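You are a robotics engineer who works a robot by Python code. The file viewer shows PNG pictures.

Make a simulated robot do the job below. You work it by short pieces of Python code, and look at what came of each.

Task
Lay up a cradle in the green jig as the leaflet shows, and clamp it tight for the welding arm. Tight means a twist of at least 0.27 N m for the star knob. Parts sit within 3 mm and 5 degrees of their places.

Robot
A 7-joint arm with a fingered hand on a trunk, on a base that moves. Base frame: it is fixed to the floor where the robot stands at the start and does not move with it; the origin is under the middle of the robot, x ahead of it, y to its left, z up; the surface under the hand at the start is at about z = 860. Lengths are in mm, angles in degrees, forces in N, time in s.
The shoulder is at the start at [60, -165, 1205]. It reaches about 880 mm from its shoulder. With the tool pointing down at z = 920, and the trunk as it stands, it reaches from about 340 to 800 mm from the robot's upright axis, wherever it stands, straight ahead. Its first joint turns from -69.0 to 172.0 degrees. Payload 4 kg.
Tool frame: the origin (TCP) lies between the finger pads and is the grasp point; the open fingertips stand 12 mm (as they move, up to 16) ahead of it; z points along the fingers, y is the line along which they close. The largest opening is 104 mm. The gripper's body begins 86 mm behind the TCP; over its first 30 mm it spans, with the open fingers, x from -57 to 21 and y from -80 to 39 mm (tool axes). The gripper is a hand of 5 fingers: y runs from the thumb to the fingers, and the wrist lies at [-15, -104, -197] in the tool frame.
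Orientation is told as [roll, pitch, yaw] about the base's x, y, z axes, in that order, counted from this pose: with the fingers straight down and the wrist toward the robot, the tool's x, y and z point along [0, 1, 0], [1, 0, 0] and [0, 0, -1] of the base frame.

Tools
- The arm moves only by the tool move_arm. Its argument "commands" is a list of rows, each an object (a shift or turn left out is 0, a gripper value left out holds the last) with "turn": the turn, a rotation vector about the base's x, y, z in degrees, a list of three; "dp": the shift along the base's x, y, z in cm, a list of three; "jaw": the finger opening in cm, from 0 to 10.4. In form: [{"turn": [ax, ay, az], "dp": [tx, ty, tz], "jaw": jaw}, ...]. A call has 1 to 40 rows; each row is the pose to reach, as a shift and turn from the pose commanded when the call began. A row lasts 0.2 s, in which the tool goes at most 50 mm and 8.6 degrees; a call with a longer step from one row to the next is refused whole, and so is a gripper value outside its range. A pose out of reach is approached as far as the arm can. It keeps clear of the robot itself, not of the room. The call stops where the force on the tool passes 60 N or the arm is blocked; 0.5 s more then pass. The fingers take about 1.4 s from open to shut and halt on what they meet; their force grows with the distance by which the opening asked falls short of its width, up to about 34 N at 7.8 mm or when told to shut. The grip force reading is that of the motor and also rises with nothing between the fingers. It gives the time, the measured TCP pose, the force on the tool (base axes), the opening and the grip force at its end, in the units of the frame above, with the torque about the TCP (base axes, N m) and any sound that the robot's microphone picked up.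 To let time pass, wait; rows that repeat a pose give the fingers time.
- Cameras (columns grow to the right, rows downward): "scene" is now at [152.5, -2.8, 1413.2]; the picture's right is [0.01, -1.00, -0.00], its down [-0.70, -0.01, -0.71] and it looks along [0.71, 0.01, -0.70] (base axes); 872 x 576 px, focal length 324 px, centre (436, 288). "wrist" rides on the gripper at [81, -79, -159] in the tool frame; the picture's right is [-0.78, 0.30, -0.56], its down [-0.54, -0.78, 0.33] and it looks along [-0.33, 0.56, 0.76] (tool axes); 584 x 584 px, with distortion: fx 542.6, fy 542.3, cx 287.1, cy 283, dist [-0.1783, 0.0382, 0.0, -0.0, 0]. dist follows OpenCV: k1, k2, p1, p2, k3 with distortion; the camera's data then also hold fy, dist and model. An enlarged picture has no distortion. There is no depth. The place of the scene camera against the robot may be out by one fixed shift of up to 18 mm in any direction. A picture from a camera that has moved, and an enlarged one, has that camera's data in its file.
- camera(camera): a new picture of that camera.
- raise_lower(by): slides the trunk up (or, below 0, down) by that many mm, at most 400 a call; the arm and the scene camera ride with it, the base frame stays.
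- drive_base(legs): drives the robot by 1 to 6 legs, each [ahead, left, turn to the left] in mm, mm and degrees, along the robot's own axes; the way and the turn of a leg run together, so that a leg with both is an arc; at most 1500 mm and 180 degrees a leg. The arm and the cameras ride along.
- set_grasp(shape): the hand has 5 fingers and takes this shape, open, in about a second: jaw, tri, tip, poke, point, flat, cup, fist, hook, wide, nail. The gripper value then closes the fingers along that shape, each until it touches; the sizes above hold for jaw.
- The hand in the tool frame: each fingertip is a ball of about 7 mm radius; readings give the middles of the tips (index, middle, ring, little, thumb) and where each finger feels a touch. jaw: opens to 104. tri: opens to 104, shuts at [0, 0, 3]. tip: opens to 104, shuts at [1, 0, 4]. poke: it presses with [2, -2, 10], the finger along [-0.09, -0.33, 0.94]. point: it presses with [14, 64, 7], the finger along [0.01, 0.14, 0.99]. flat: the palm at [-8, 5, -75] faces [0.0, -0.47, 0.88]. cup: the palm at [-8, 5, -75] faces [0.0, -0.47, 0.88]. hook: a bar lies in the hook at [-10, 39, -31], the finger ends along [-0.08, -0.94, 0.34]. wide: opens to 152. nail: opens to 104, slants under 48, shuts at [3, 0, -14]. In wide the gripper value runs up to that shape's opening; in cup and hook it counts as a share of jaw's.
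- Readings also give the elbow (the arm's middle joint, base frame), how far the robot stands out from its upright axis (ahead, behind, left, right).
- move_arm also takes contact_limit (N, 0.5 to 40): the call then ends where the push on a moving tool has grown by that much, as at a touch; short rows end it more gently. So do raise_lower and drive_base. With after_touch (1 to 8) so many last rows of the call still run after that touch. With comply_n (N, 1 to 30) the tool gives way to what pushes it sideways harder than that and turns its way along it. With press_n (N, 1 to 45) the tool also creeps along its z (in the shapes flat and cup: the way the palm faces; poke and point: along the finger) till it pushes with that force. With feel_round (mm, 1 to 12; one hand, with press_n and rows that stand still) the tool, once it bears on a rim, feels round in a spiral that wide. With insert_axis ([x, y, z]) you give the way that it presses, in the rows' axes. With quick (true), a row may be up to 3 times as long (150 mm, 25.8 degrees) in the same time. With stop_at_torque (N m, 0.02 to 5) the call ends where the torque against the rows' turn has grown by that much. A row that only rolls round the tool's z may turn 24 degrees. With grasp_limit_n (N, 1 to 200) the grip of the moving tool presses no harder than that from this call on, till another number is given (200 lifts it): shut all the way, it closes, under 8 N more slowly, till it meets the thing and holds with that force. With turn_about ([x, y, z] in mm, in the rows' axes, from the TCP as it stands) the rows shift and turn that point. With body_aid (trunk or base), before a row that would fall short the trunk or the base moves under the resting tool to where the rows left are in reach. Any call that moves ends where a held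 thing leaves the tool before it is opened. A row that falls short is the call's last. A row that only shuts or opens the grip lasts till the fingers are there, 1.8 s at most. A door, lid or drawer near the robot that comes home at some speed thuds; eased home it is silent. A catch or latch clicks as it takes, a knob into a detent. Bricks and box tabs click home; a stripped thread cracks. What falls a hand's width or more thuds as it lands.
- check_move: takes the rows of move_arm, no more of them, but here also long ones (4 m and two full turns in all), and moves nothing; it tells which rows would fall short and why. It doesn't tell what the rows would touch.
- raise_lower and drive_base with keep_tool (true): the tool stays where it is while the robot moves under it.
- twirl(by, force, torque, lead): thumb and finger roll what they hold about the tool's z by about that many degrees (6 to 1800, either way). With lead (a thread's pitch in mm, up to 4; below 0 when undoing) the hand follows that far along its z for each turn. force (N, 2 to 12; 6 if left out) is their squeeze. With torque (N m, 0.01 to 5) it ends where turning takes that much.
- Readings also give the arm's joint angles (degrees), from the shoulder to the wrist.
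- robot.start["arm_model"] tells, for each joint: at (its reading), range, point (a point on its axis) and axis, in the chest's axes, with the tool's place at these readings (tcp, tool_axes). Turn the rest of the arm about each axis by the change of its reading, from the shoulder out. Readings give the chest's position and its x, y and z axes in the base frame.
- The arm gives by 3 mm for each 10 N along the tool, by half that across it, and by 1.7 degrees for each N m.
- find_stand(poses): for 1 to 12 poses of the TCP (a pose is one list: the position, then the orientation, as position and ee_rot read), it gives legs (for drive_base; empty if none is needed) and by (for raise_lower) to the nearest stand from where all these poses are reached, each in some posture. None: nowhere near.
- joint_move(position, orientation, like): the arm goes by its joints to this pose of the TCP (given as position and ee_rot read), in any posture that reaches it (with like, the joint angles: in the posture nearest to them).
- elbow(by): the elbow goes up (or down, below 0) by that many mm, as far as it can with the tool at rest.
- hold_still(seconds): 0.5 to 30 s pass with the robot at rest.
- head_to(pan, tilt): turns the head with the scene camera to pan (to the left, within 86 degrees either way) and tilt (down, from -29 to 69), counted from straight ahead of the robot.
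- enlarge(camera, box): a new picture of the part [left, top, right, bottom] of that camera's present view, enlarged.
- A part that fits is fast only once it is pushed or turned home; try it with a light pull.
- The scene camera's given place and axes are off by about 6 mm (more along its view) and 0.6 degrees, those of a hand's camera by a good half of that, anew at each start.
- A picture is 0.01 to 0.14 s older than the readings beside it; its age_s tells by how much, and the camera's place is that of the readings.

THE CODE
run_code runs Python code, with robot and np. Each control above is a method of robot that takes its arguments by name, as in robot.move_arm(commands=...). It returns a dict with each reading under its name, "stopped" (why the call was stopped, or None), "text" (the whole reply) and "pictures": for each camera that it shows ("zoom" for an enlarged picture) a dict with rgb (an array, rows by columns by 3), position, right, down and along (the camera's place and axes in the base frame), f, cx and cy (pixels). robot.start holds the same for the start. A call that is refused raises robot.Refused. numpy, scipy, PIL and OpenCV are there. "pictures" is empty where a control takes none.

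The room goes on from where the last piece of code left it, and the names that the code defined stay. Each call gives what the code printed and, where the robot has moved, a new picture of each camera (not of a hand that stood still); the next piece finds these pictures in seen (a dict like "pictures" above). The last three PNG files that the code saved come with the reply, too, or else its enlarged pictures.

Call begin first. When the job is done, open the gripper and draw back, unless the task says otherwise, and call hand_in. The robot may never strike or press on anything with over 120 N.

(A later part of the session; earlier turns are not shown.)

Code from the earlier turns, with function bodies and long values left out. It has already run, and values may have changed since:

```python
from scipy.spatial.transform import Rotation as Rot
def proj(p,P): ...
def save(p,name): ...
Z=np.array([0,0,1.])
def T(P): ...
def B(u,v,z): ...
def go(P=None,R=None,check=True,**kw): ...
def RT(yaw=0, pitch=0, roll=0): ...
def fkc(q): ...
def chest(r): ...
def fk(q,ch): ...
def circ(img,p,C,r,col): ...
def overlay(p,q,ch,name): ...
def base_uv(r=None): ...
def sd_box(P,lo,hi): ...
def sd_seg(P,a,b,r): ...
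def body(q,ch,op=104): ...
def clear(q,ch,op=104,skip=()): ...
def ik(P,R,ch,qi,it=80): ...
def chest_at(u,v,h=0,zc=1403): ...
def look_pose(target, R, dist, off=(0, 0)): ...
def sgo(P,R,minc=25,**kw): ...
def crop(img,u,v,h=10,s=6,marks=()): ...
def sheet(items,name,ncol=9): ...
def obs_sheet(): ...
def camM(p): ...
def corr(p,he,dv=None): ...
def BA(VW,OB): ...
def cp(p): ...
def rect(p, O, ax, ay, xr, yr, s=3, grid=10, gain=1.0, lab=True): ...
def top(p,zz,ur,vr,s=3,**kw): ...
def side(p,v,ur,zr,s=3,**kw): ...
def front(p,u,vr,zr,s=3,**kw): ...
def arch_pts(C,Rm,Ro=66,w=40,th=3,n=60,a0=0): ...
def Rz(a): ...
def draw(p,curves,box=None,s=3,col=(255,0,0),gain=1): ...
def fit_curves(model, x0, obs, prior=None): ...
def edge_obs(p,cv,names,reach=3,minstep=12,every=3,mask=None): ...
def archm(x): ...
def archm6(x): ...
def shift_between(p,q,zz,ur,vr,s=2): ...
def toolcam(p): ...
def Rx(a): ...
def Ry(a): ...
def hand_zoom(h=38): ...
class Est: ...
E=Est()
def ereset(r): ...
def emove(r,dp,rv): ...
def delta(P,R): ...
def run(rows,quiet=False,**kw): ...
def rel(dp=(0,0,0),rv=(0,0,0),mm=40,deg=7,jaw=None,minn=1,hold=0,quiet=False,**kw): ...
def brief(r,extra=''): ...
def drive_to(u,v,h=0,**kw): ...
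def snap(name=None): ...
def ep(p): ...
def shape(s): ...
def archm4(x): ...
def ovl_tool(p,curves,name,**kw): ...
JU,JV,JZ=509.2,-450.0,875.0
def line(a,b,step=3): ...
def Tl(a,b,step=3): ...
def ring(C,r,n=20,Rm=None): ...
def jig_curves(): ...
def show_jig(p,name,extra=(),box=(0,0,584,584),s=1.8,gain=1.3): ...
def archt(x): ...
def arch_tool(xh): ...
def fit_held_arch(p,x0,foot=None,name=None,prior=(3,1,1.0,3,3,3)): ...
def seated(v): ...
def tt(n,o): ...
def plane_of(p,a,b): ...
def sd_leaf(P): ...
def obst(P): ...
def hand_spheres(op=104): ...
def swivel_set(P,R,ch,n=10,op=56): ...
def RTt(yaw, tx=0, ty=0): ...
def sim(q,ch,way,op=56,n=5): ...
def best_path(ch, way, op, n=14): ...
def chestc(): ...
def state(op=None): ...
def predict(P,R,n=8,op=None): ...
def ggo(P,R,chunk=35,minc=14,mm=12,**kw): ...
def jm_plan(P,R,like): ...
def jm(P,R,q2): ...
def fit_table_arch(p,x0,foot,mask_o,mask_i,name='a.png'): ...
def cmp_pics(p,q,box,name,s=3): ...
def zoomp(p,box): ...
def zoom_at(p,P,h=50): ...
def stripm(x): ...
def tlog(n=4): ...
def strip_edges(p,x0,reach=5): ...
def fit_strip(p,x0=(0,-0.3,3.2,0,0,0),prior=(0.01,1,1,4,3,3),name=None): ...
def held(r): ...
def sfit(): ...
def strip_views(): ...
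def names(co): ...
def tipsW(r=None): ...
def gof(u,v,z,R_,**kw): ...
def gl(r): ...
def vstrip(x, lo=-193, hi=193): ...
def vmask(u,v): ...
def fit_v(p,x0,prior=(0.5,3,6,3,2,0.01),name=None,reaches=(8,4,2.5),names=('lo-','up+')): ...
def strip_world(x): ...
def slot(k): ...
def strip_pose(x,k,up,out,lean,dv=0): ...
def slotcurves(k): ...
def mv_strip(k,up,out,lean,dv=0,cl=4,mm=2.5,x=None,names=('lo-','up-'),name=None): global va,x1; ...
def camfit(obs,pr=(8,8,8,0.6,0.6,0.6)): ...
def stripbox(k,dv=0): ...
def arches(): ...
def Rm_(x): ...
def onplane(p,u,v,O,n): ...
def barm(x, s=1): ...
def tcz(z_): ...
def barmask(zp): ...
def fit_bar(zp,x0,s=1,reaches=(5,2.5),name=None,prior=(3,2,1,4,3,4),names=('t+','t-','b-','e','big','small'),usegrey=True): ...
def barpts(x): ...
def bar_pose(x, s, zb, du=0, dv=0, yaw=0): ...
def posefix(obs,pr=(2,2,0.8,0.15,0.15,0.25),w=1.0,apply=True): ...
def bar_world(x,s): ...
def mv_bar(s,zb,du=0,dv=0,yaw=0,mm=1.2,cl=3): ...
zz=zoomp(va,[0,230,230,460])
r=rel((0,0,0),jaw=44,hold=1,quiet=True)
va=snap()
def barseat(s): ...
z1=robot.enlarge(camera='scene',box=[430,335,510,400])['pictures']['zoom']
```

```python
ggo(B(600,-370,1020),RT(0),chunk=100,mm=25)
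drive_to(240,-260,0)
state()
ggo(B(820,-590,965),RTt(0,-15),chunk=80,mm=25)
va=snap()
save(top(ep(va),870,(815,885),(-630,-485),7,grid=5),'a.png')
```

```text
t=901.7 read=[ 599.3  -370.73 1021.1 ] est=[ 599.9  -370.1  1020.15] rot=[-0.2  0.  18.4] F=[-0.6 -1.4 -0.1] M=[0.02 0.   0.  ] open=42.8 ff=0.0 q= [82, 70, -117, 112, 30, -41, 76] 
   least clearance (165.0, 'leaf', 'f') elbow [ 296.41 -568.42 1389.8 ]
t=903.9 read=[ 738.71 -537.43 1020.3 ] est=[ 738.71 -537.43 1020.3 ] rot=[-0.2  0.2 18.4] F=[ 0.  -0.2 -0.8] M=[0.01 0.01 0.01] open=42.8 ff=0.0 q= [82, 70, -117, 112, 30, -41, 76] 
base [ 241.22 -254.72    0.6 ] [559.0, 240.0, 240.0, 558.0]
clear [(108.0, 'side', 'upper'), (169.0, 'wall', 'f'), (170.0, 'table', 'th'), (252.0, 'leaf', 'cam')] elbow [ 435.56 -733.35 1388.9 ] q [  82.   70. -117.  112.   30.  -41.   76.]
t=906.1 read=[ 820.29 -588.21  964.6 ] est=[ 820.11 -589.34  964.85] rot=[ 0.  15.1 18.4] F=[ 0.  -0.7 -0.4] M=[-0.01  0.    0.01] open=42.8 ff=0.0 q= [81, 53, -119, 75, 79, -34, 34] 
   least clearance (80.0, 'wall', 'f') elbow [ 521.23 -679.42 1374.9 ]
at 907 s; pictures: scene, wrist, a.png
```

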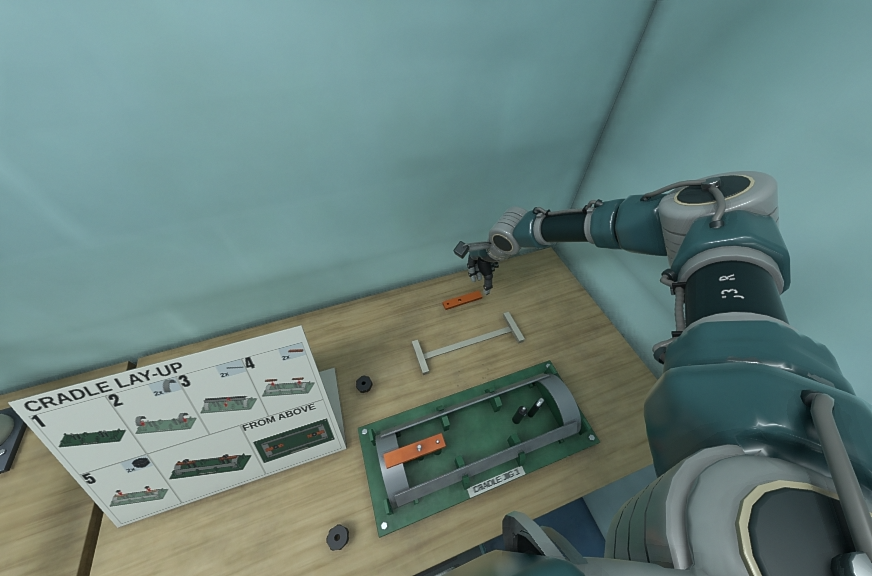

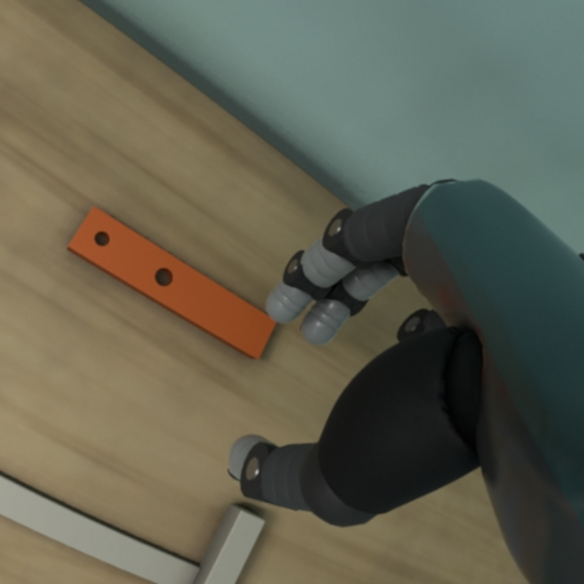

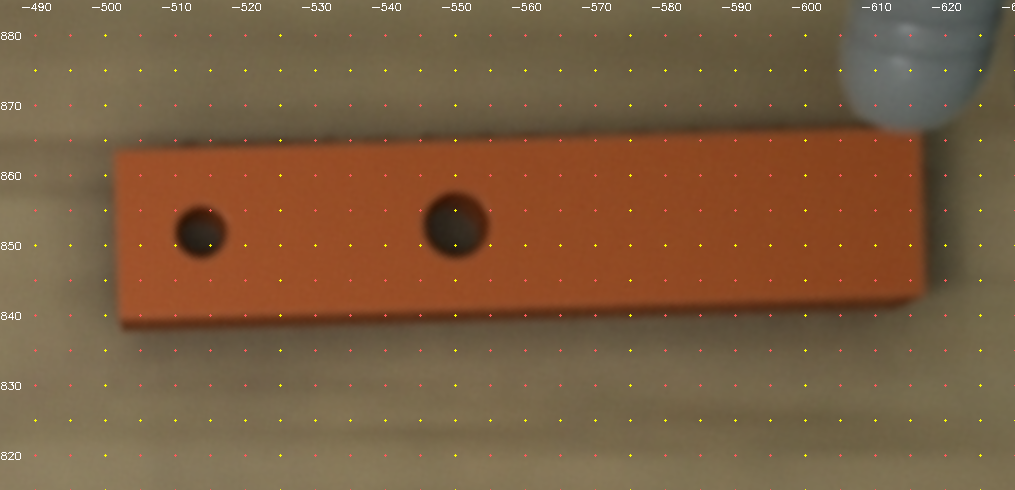

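```python
Rb=RT(1.5)
ggo(B(852.5,-559.3,920),Rb,chunk=60,mm=20,jaw=40)
r=go(B(852.5,-559.3,882),Rb,mm=8,contact_limit=4)
va=snap()
save(top(ep(va),870,(815,885),(-630,-485),7,grid=5),'a.png');print(tipsW())
```

```text
t=908.9 read=[ 851.5  -558.83  920.4 ] est=[ 852.25 -559.18  920.1 ] rot=[ 0.1  0.2 20. ] F=[-0.6 -0.2  0.4] M=[0.   0.02 0.  ] open=40.3 ff=0.1 q= [69, 50, -111, 74, 42, -22, 63] 
   least clearance (55.0, 'wall', 'f') elbow [ 518.27 -671.18 1325.5 ]
t=910.9 read=[ 852.1  -559.87  881.8 ] est=[ 852.42 -559.42  881.96] rot=[ 0.  -0.2 19.6] F=[-0.4  0.3  0.7] M=[ 0.02 -0.05  0.01] open=40.3 ff=0.0 q= [62, 47, -108, 66, 38, -19, 66] 
[[ 879.88 -549.72  877.78]
 [ 879.25 -568.34  877.78]
 [ 846.12 -584.59  937.15]
 [ 845.12 -596.82  943.95]
 [ 824.32 -560.04  879.44]]
at 911 s; pictures: scene, wrist, a.png
```

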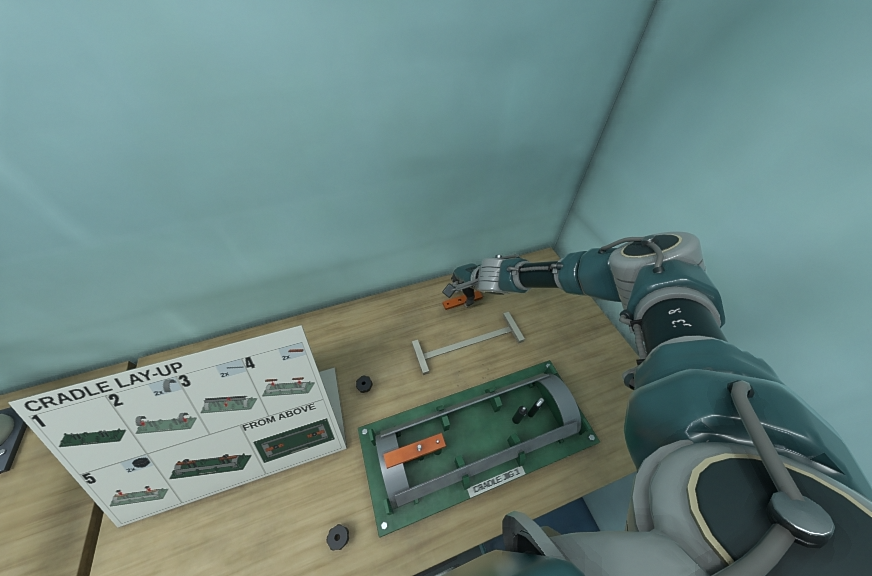

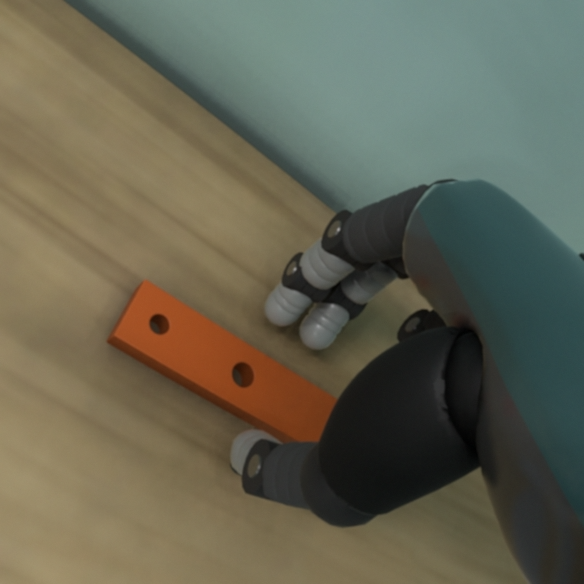

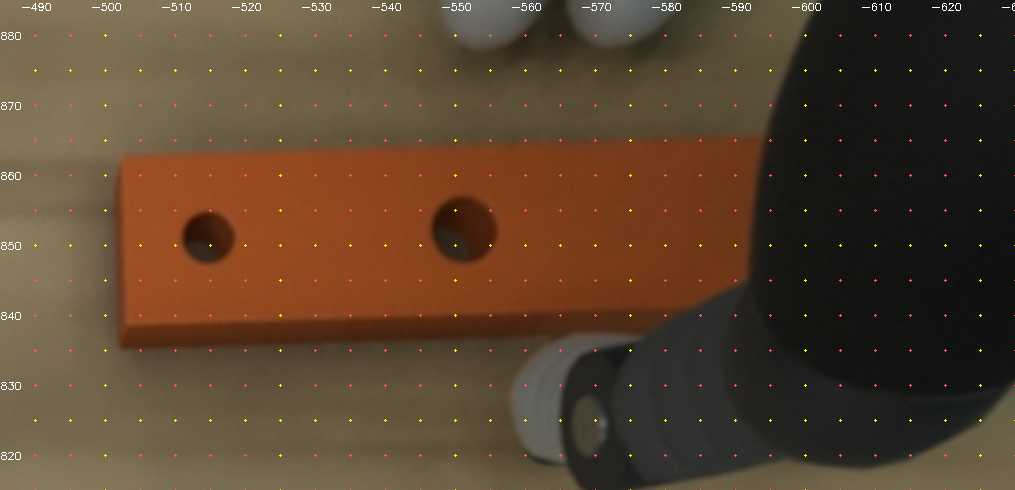

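```python
Rb=RTt(1.7,2)
r=go(B(852.6,-560.2,875),Rb,mm=2,contact_limit=4,quiet=True)
for k_ in range(9):
    r=rel((0,0,-0.7),mm=1,hold=2,quiet=True)
    print(T(E.P),r['mean force'],r.get('touch'))
    if r.get('touch') or r['mean force'][2]>1: break
r=rel((0,0,0.3),hold=1,quiet=True)
r=rel((0,0,0),jaw=0,hold=4,grasp_limit_n=6,quiet=True);gl(r)
r=rel((0,0,0),jaw=0,hold=3,grasp_limit_n=11,quiet=True);gl(r)
r=rel((0,0,12),mm=3,hold=2,quiet=True);gl(r)
va=snap();zz=zoomp(va,[95,230,355,490]);save(zz,'b.png')
xb=fit_bar(zz,[9,-1.5,0.8,-1,0,1.5],s=-1,reaches=(12,6,2.5),name='a.png')
```

```text
[ 852.47 -560.2   874.14] [-0.06, -0.29, 0.45] None
[ 852.47 -560.2   873.44] [-0.08, 0.14, -0.32] None
[ 852.47 -560.2   872.74] [-0.72, -0.3, 0.05] None
[ 852.47 -560.2   872.04] [0.05, -0.15, 1.38] [None, None, None, None, [4.5, -31.7, 11.5]]
   touch [[9.4, 10.3, 2.7], [-8.8, 11.2, 2.8], None, None, [0.6, -16.1, 5.9]] tips [[8.8, 16.2, 4.4], [-8.8, 16.3, 3.7], [0.7, -18.7, 2.6]] F [-0.56, -0.37, 2.25] open 20.3 ff 6.2 None
   touch [[9.1, 11.1, 4.0], [-8.6, 10.7, 3.1], None, None, [0.3, -14.4, 4.7]] tips [[9.1, 14.8, 4.3], [-9.2, 15.0, 4.9], [0.7, -18.7, 2.6]] F [-0.68, -0.33, 0.75] open 18.8 ff 11.2 None
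   touch [[8.7, 11.6, 3.5], [-9.4, 10.3, 2.7], None, None, [0.3, -13.1, 2.0]] tips [[9.1, 14.8, 4.3], [-9.2, 16.1, 4.4], [0.7, -18.7, 2.6]] F [0.18, -0.02, -1.95] open 18.7 ff 11.0 None
fit [ 9.53 -0.97  1.65  1.93 -3.02  0.87] rms 0.56 198
at 921 s; pictures: scene, wrist, b.png, a.png
```

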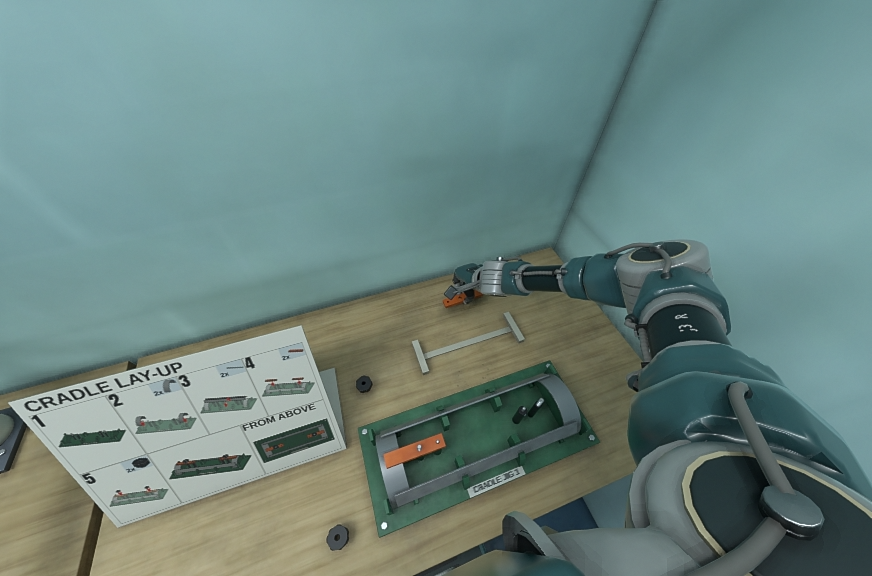

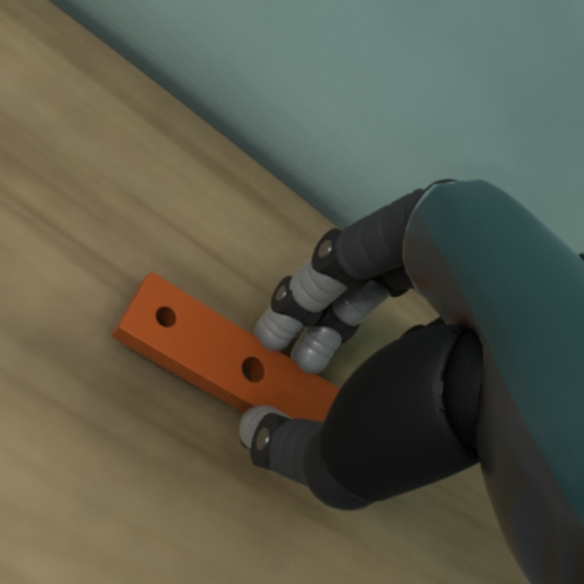

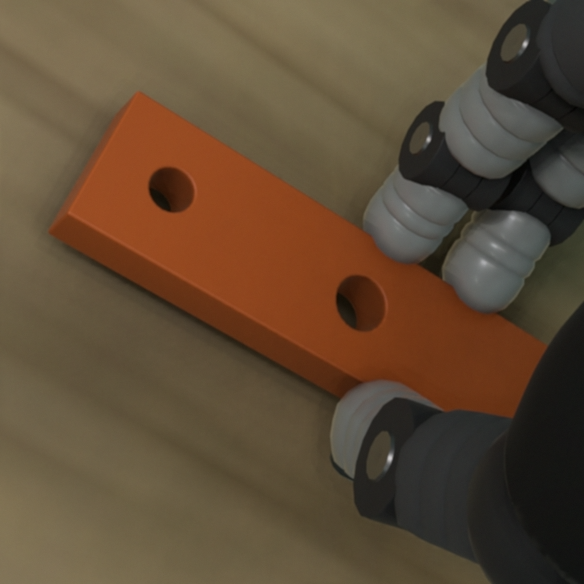

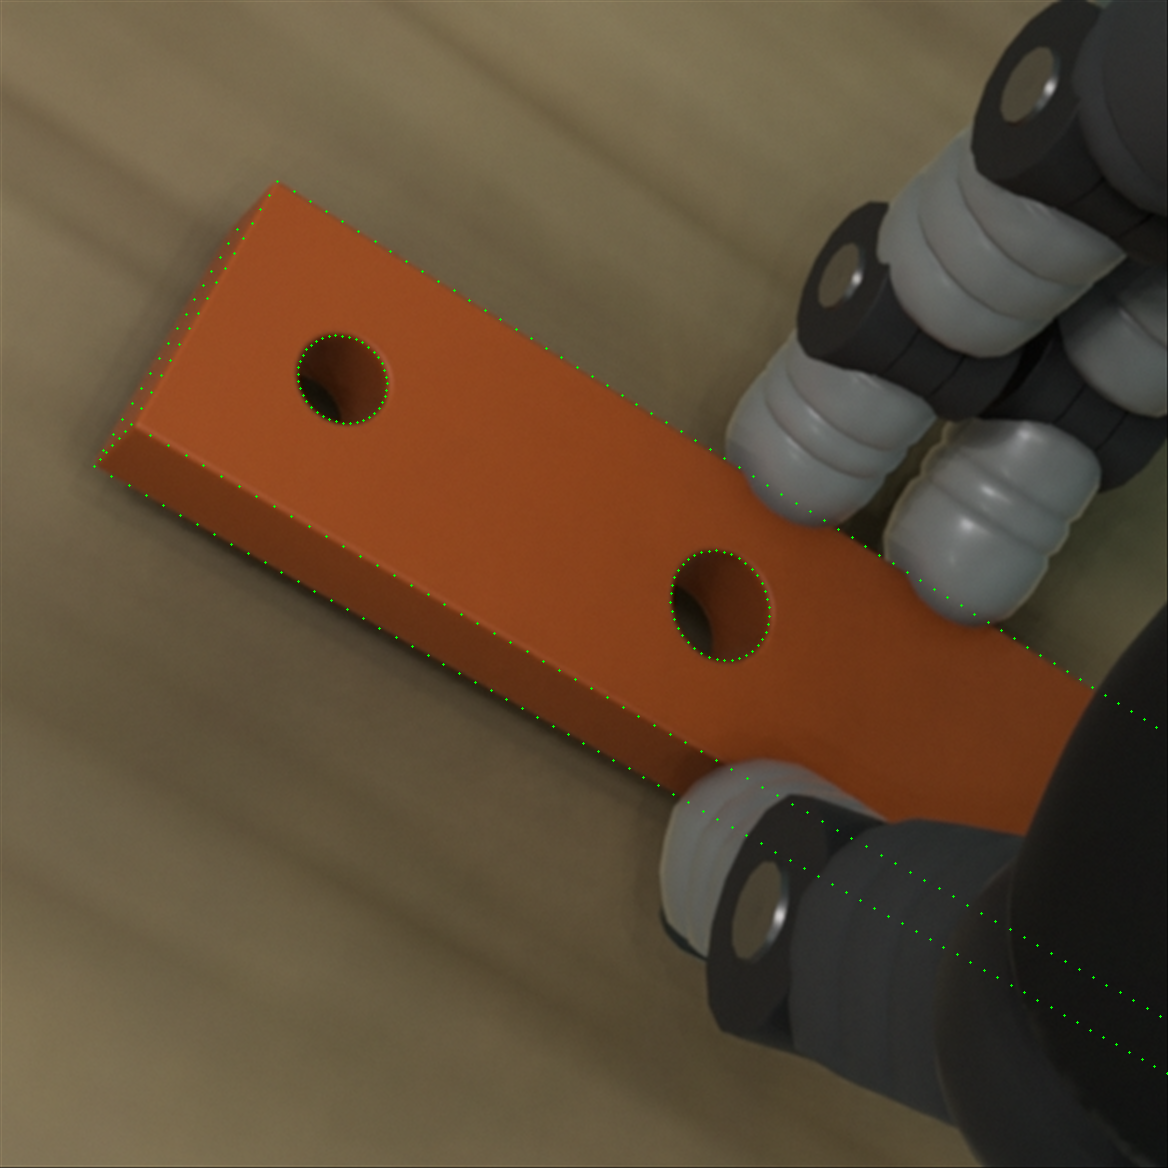

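```python
r=rel((0,0,-11),mm=2,hold=1,contact_limit=3,quiet=True);gl(r)
for k_ in range(4):
    r=rel((0,0,-0.5),hold=2,quiet=True);gl(r)
    if r['mean force'][2]>0.5: break
va=snap();zz=zoomp(va,[95,230,355,490])
xl=fit_bar(zz,xb,s=-1,reaches=(6,2.5));bar_world(xl,-1)
Rlev=E.R.T@RT(0)
print('true level would be',Rot.from_matrix(Rlev).as_rotvec(degrees=True))
r=rel((0,0,12),mm=3,hold=2,quiet=True);gl(r)
va=snap();zz=zoomp(va,[95,230,355,490])
xb=fit_bar(zz,xb,s=-1,reaches=(6,2.5),name='a.png');bar_world(xb,-1)
```

```text
touch [[9.1, 10.0, 4.0], [-9.5, 10.3, 3.2], None, None, [-0.2, -12.8, 3.1]] tips [[9.1, 14.8, 4.3], [-8.6, 14.7, 3.6], [0.7, -18.7, 2.6]] F None open 18.1 ff 11.5 None
   touch [[8.3, 10.4, 3.8], [-9.4, 8.7, 3.2], None, None, [0.3, -14.2, 3.1]] tips [[9.1, 14.8, 4.3], [-8.6, 14.7, 3.6], [0.7, -18.7, 2.6]] F [0.28, -0.18, -1.95] open 17.9 ff 11.1 None
   touch [[8.9, 10.6, 3.8], [-8.6, 10.1, 2.8], None, None, [0.5, -13.3, 3.4]] tips [[9.1, 14.8, 4.3], [-8.6, 14.7, 3.6], [0.7, -18.7, 2.6]] F [0.33, -0.2, -0.92] open 17.9 ff 10.4 None
   touch [[8.8, 10.7, 4.2], [-7.4, 9.4, 3.0], None, None, [0.4, -13.7, 2.6]] tips [[9.1, 14.8, 4.3], [-7.8, 15.0, 4.3], [0.7, -18.7, 2.6]] F [0.22, -0.62, -0.83] open 17.9 ff 11.0 None
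   touch [[9.2, 11.0, 4.5], [-8.3, 11.1, 3.4], None, None, [0.8, -14.4, 4.0]] tips [[9.1, 14.8, 4.3], [-7.8, 15.0, 4.3], [0.7, -18.7, 2.6]] F [0.68, 0.47, 1.7] open 18.1 ff 11.0 None
fit [ 9.79 -1.12  1.37  1.22 -1.58  0.  ] rms 0.56 197
big underside [ 851.21 -550.71  860.25] small underside [ 850.16 -514.74  859.24] nose [ 853.14 -616.66  862.1 ]
true level would be [ 2.04 -0.01  1.71]
   touch [[9.3, 9.7, 4.5], [-8.0, 9.8, 3.1], None, None, [1.2, -13.8, 2.7]] tips [[9.1, 14.8, 4.3], [-7.9, 15.2, 3.5], [1.5, -19.2, 3.2]] F [0.31, -0.13, -1.89] open 18.1 ff 11.7 None
fit [ 9.91 -1.17  1.71  0.96 -2.12  0.39] rms 0.53 196
big underside [ 851.08 -550.63  871.91] small underside [ 850.28 -514.66  870.57] nose [ 852.54 -616.56  874.38]
at 928 s; pictures: scene, wrist, a.png
```

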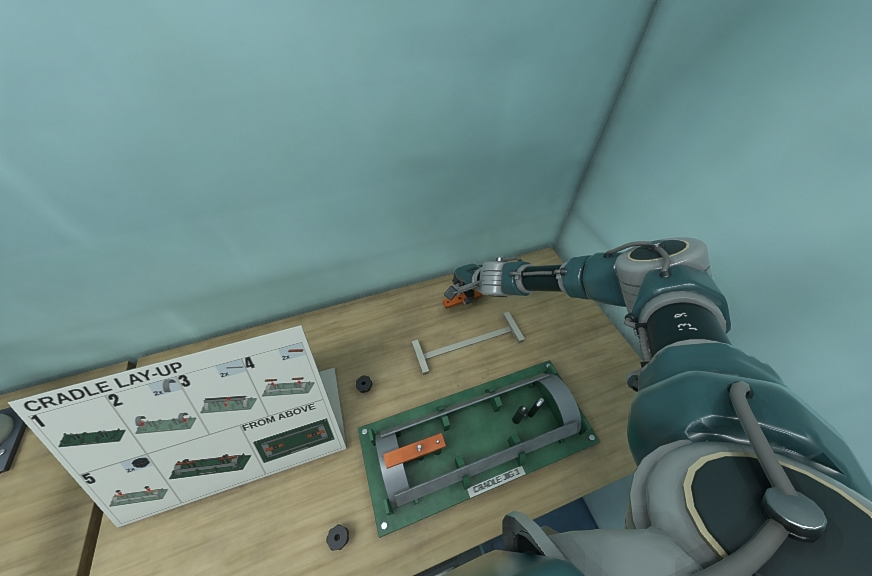

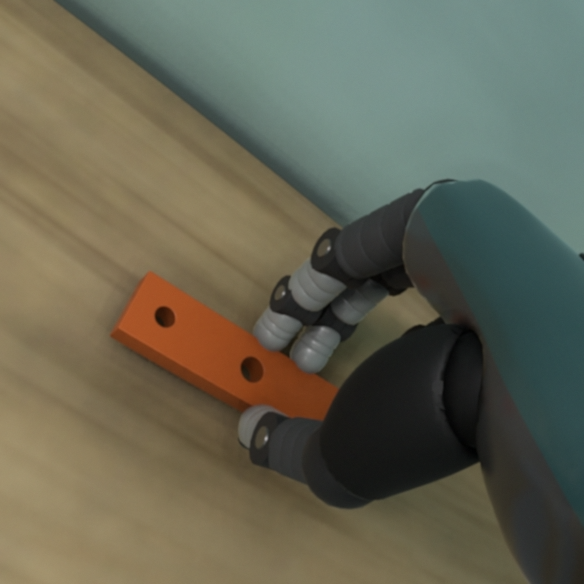

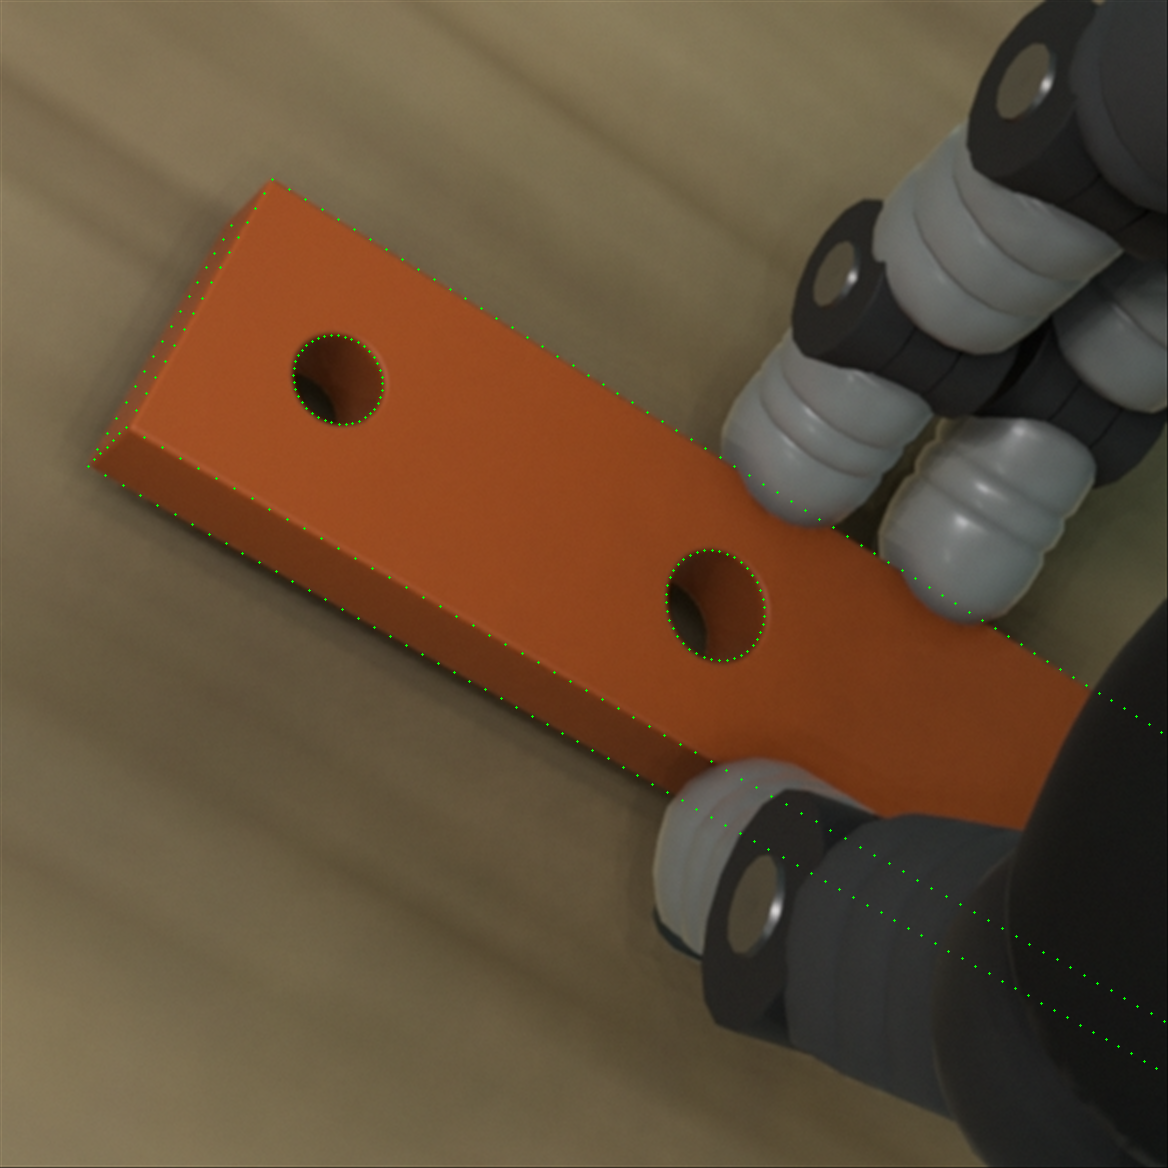

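```python
BIAS=np.array([0,0,0,0.6,1.3,-0.7])
r=ggo(B(800,-590,1005),RT(0),chunk=100,mm=15);gl(r)
r=drive_to(100,-255,0);gl(r)
Pt,Rt=bar_pose(xb+BIAS,-1,985,30,-45)
r=ggo(Pt+Z*8,Rt,chunk=100,mm=15);gl(r)
r=go(Pt,Rt,mm=4,quiet=True)
va=snap();show_jig(ep(va),'a.png',s=2)
zz=zoomp(va,[95,230,355,490]);xb=fit_bar(zz,xb,s=-1,reaches=(8,4,2.5),name='c.png')
qj=proj(ep(va),B(JU,JV-110,958))[0];zj=zoomp(va,[max(0,qj[0]-75),qj[1]-75,max(0,qj[0]-75)+150,qj[1]+75]);save(draw(ep(zj),[ring(B(JU,JV-127.8,969.3),3.1,16),ring(B(JU,JV-91.8,956.3),1.5,10),ring(B(JU,JV-91.8,942.5),9,30)],box=np.array([0,0,584,584]),s=2),'b.png')
```

```text
t=931.1 read=[ 800.12 -590.29 1005.6 ] est=[ 800.02 -590.05 1005.11] rot=[ 0.2 -0.1 18.4] F=[-0.6 -0.8 -2. ] M=[ 0.03 -0.03  0.01] open=18.1 ff=10.8 | touch: [[8.8, 10.6, 3.9], [-8.1, 11.3, 2.9], None, None, [1.1, -14.5, 3.3]] q= [76, 67, -109, 94, 43, -31, 59] 
   least clearance (89.0, 'wall', 'f') elbow [ 450.66 -724.65 1374.2 ]
   touch [[8.8, 10.6, 3.9], [-8.1, 11.3, 2.9], None, None, [1.1, -14.5, 3.3]] tips [[9.1, 14.8, 4.3], [-7.9, 15.2, 3.5], [1.5, -19.2, 3.2]] F None open 18.1 ff 10.8 None
t=933.1 read=[ 659.55 -588.24 1006.3 ] est=[ 659.55 -588.24 1006.3 ] rot=[ 0.2 -0.1 18.4] F=[-0.2  0.1 -1.8] M=[ 0.02 -0.03 -0.01] open=17.2 ff=10.8 | touch: [[8.9, 10.7, 3.6], [-8.9, 10.2, 3.8], None, None, [0.4, -14.1, 2.8]] q= [76, 67, -109, 94, 43, -31, 59] 
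base [  99.24 -258.22    0.4 ] [610.0, 240.0, 240.0, 545.0]
   touch [[8.9, 10.7, 3.6], [-8.9, 10.2, 3.8], None, None, [0.4, -14.1, 2.8]] tips [[9.1, 14.8, 4.3], [-9.1, 15.7, 3.7], [1.5, -19.2, 3.2]] F None open 17.2 ff 10.8 None
t=936.7 read=[ 539.78 -633.21 1004.6 ] est=[ 540.09 -632.91 1004.6 ] rot=[ 0.9 -1.3 17.9] F=[-0.3 -0.8 -1.8] M=[-0.01 -0.04  0.01] open=18.0 ff=11.1 | touch: [[8.7, 10.9, 4.0], [-9.4, 11.1, 3.9], None, None, [-0.7, -13.1, 3.4]] q= [67, 86, -107, 110, 27, -26, 68] 
   least clearance (84.0, 'side', 'upper') elbow [ 200.6  -757.81 1396.1 ]
   touch [[8.7, 10.9, 4.0], [-9.4, 11.1, 3.9], None, None, [-0.7, -13.1, 3.4]] tips [[9.1, 14.8, 4.3], [-9.3, 15.5, 3.9], [0.0, -19.1, 3.3]] F None open 18.0 ff 11.1 None
fit [ 9.48 -1.34  1.42  1.41 -0.93  0.26] rms 0.44 177
at 938 s; pictures: scene, wrist, a.png, c.png, b.png
```

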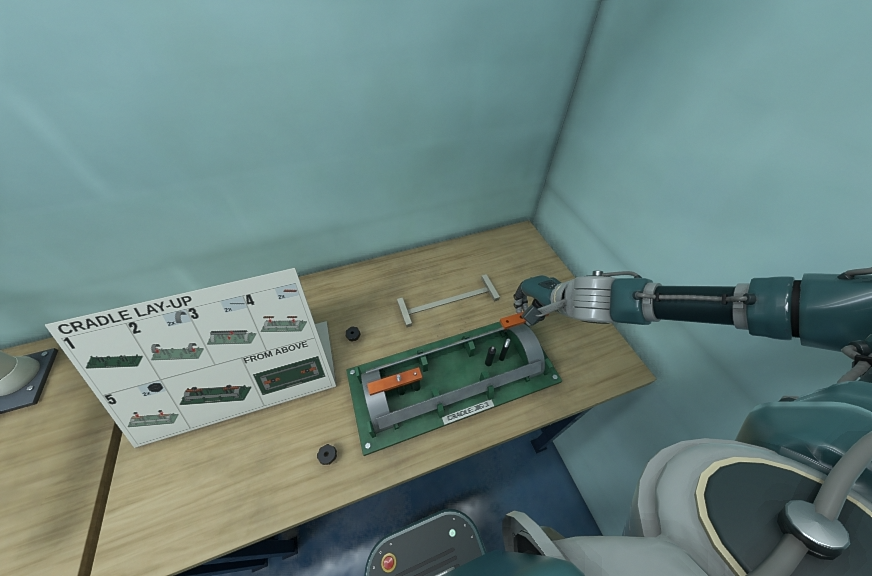

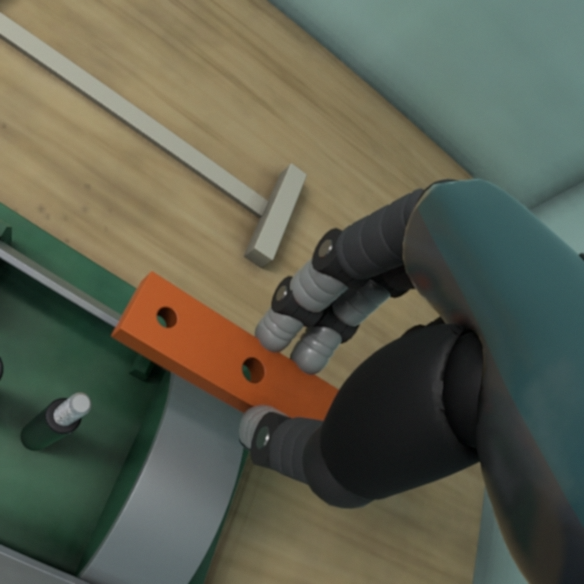

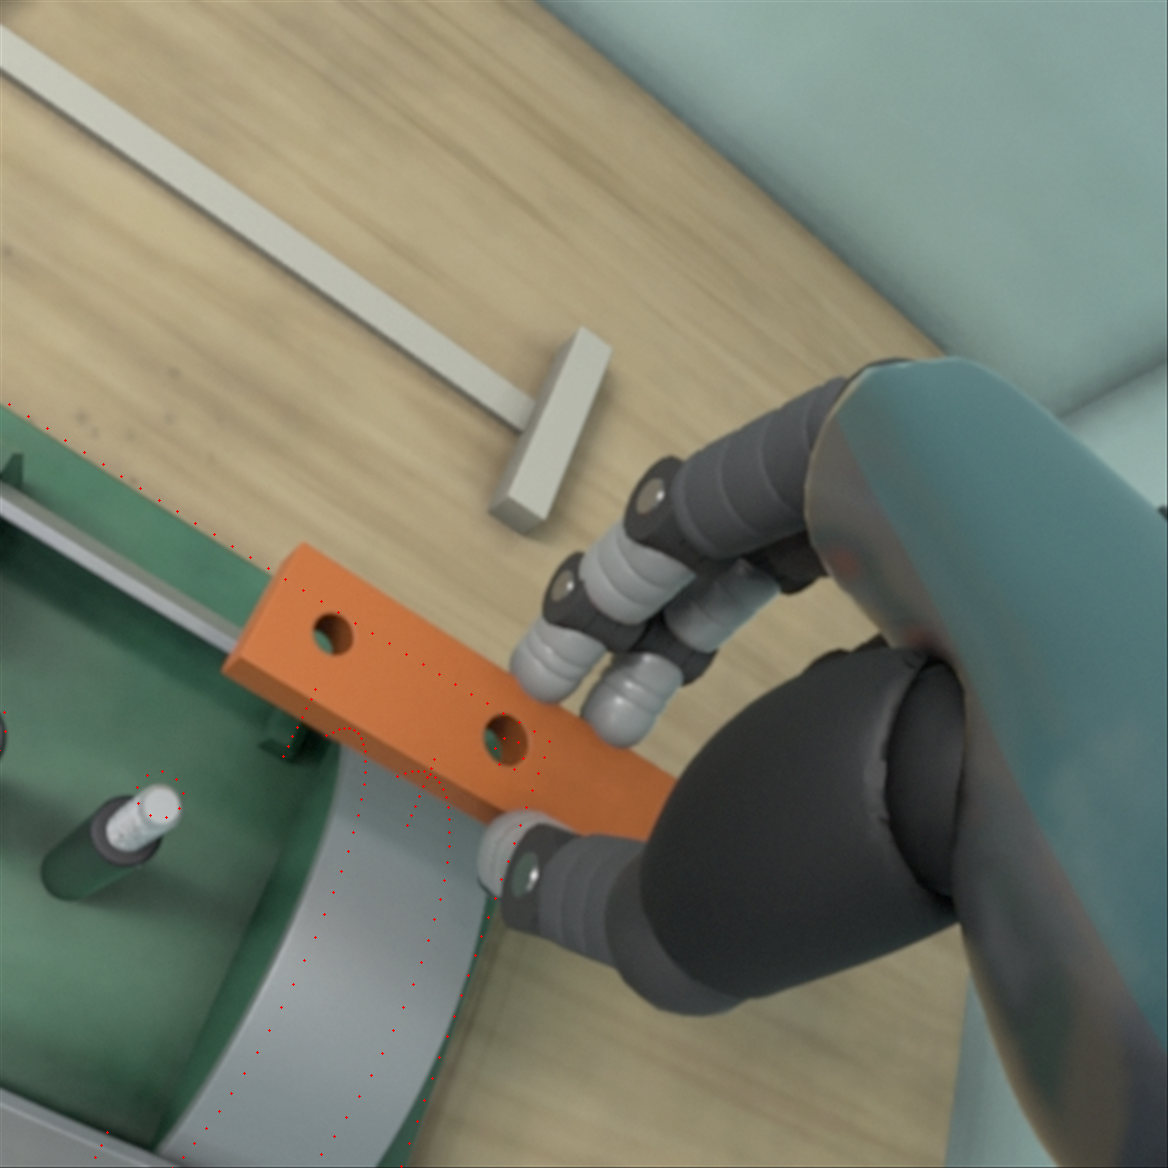

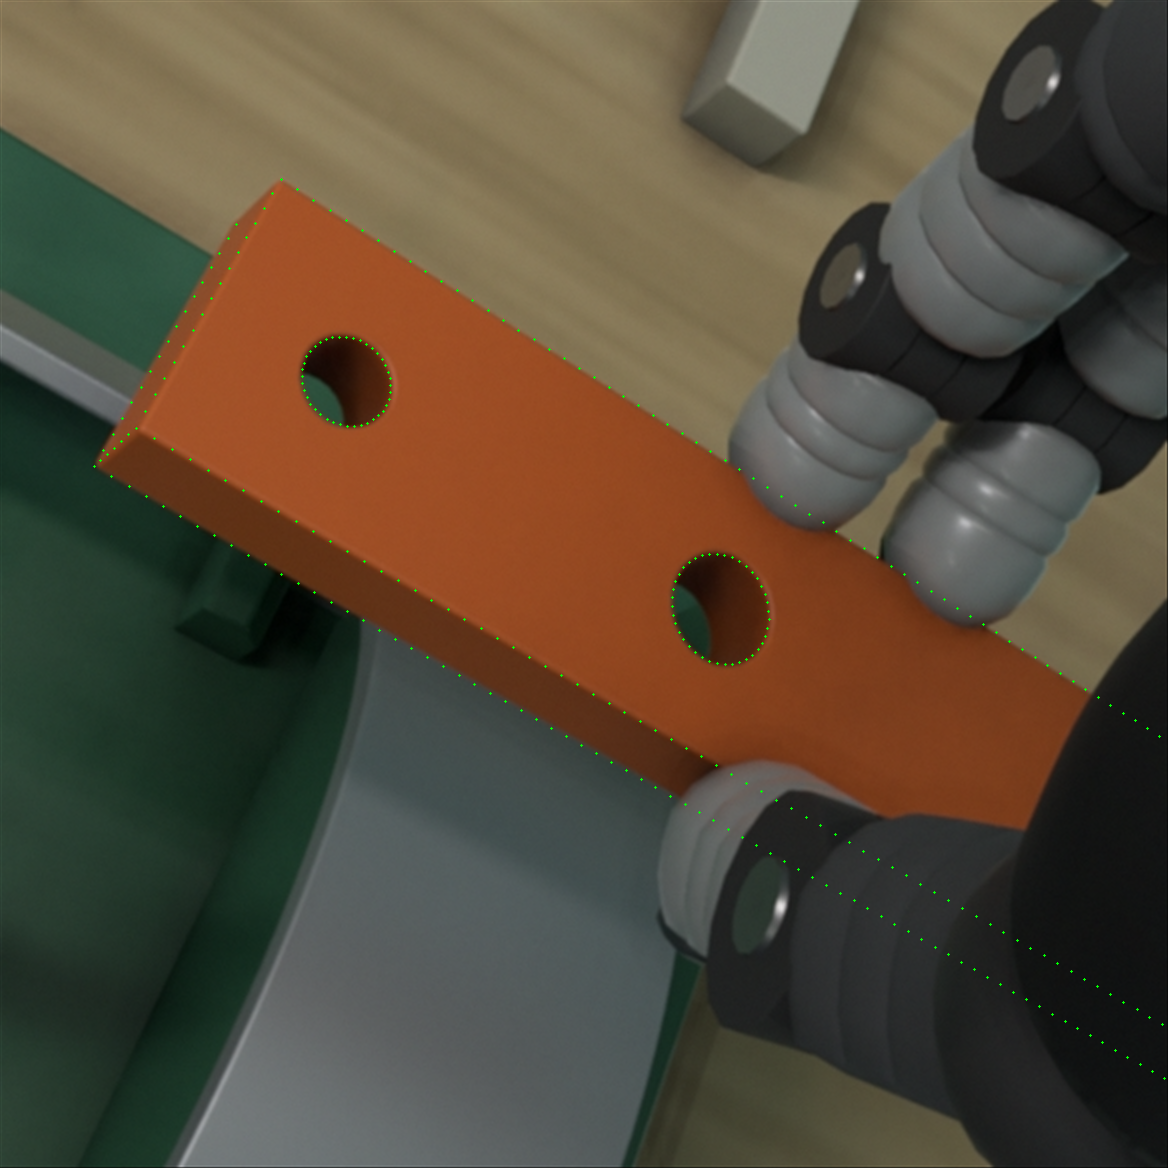

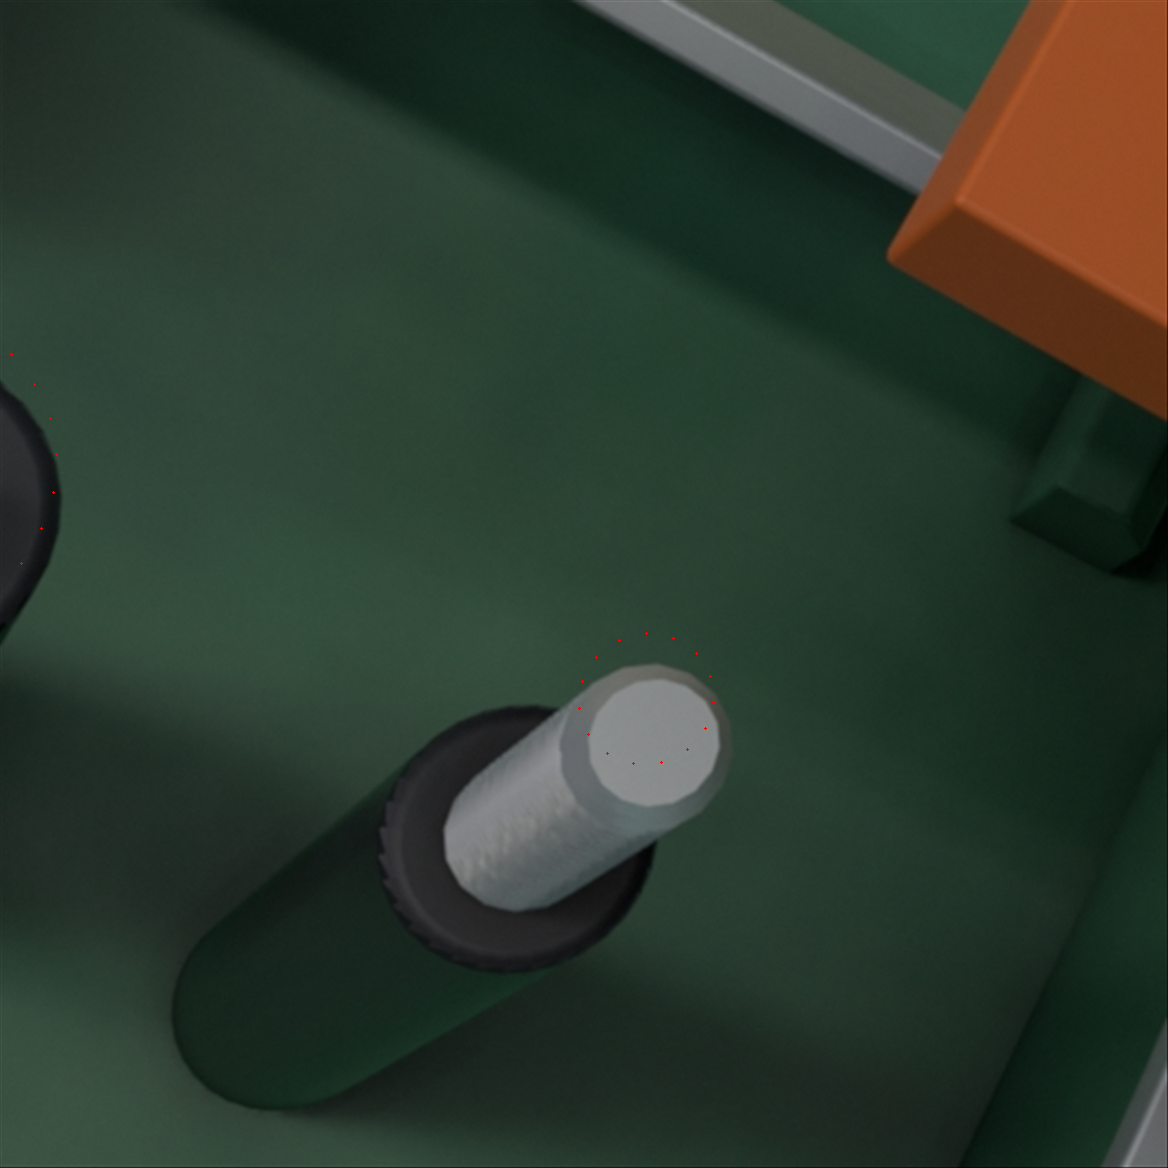

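```python
C=posefix([(zj,B(JU,JV-127.8,969.3),(327,371.5)),(zj,B(JU,JV-127.8,942),(258.5,419.5))],w=1.5)
Pt,Rt=bar_pose(xb+BIAS,-1,980,26,-18)
r=go(Pt,Rt,mm=6,quiet=True)
va=snap()
zz=zoomp(va,[95,230,355,490]);xb=fit_bar(zz,xb,s=-1,reaches=(5,2.5))
qj=proj(ep(va),B(JU,JV-110,958))[0];zj=zoomp(va,[max(0,qj[0]-80),qj[1]-80,max(0,qj[0]-80)+160,qj[1]+80]);save(draw(ep(zj),[ring(B(JU,JV-127.8,969.3),3.1,16),ring(B(JU,JV-91.8,956.3),1.5,10),ring(B(JU,JV-91.8,942.5),9,30)],box=np.array([0,0,584,584]),s=2),'b.png')
```

```text
fix [ 1.73  1.27 -0.05] [-0.   -0.05 -0.04] res [-0.7  0.3  0.8 -0.5]
fit [ 8.91 -1.59  1.48  1.48 -0.52 -1.39] rms 0.46 176
at 940 s; pictures: scene, wrist, b.png
```

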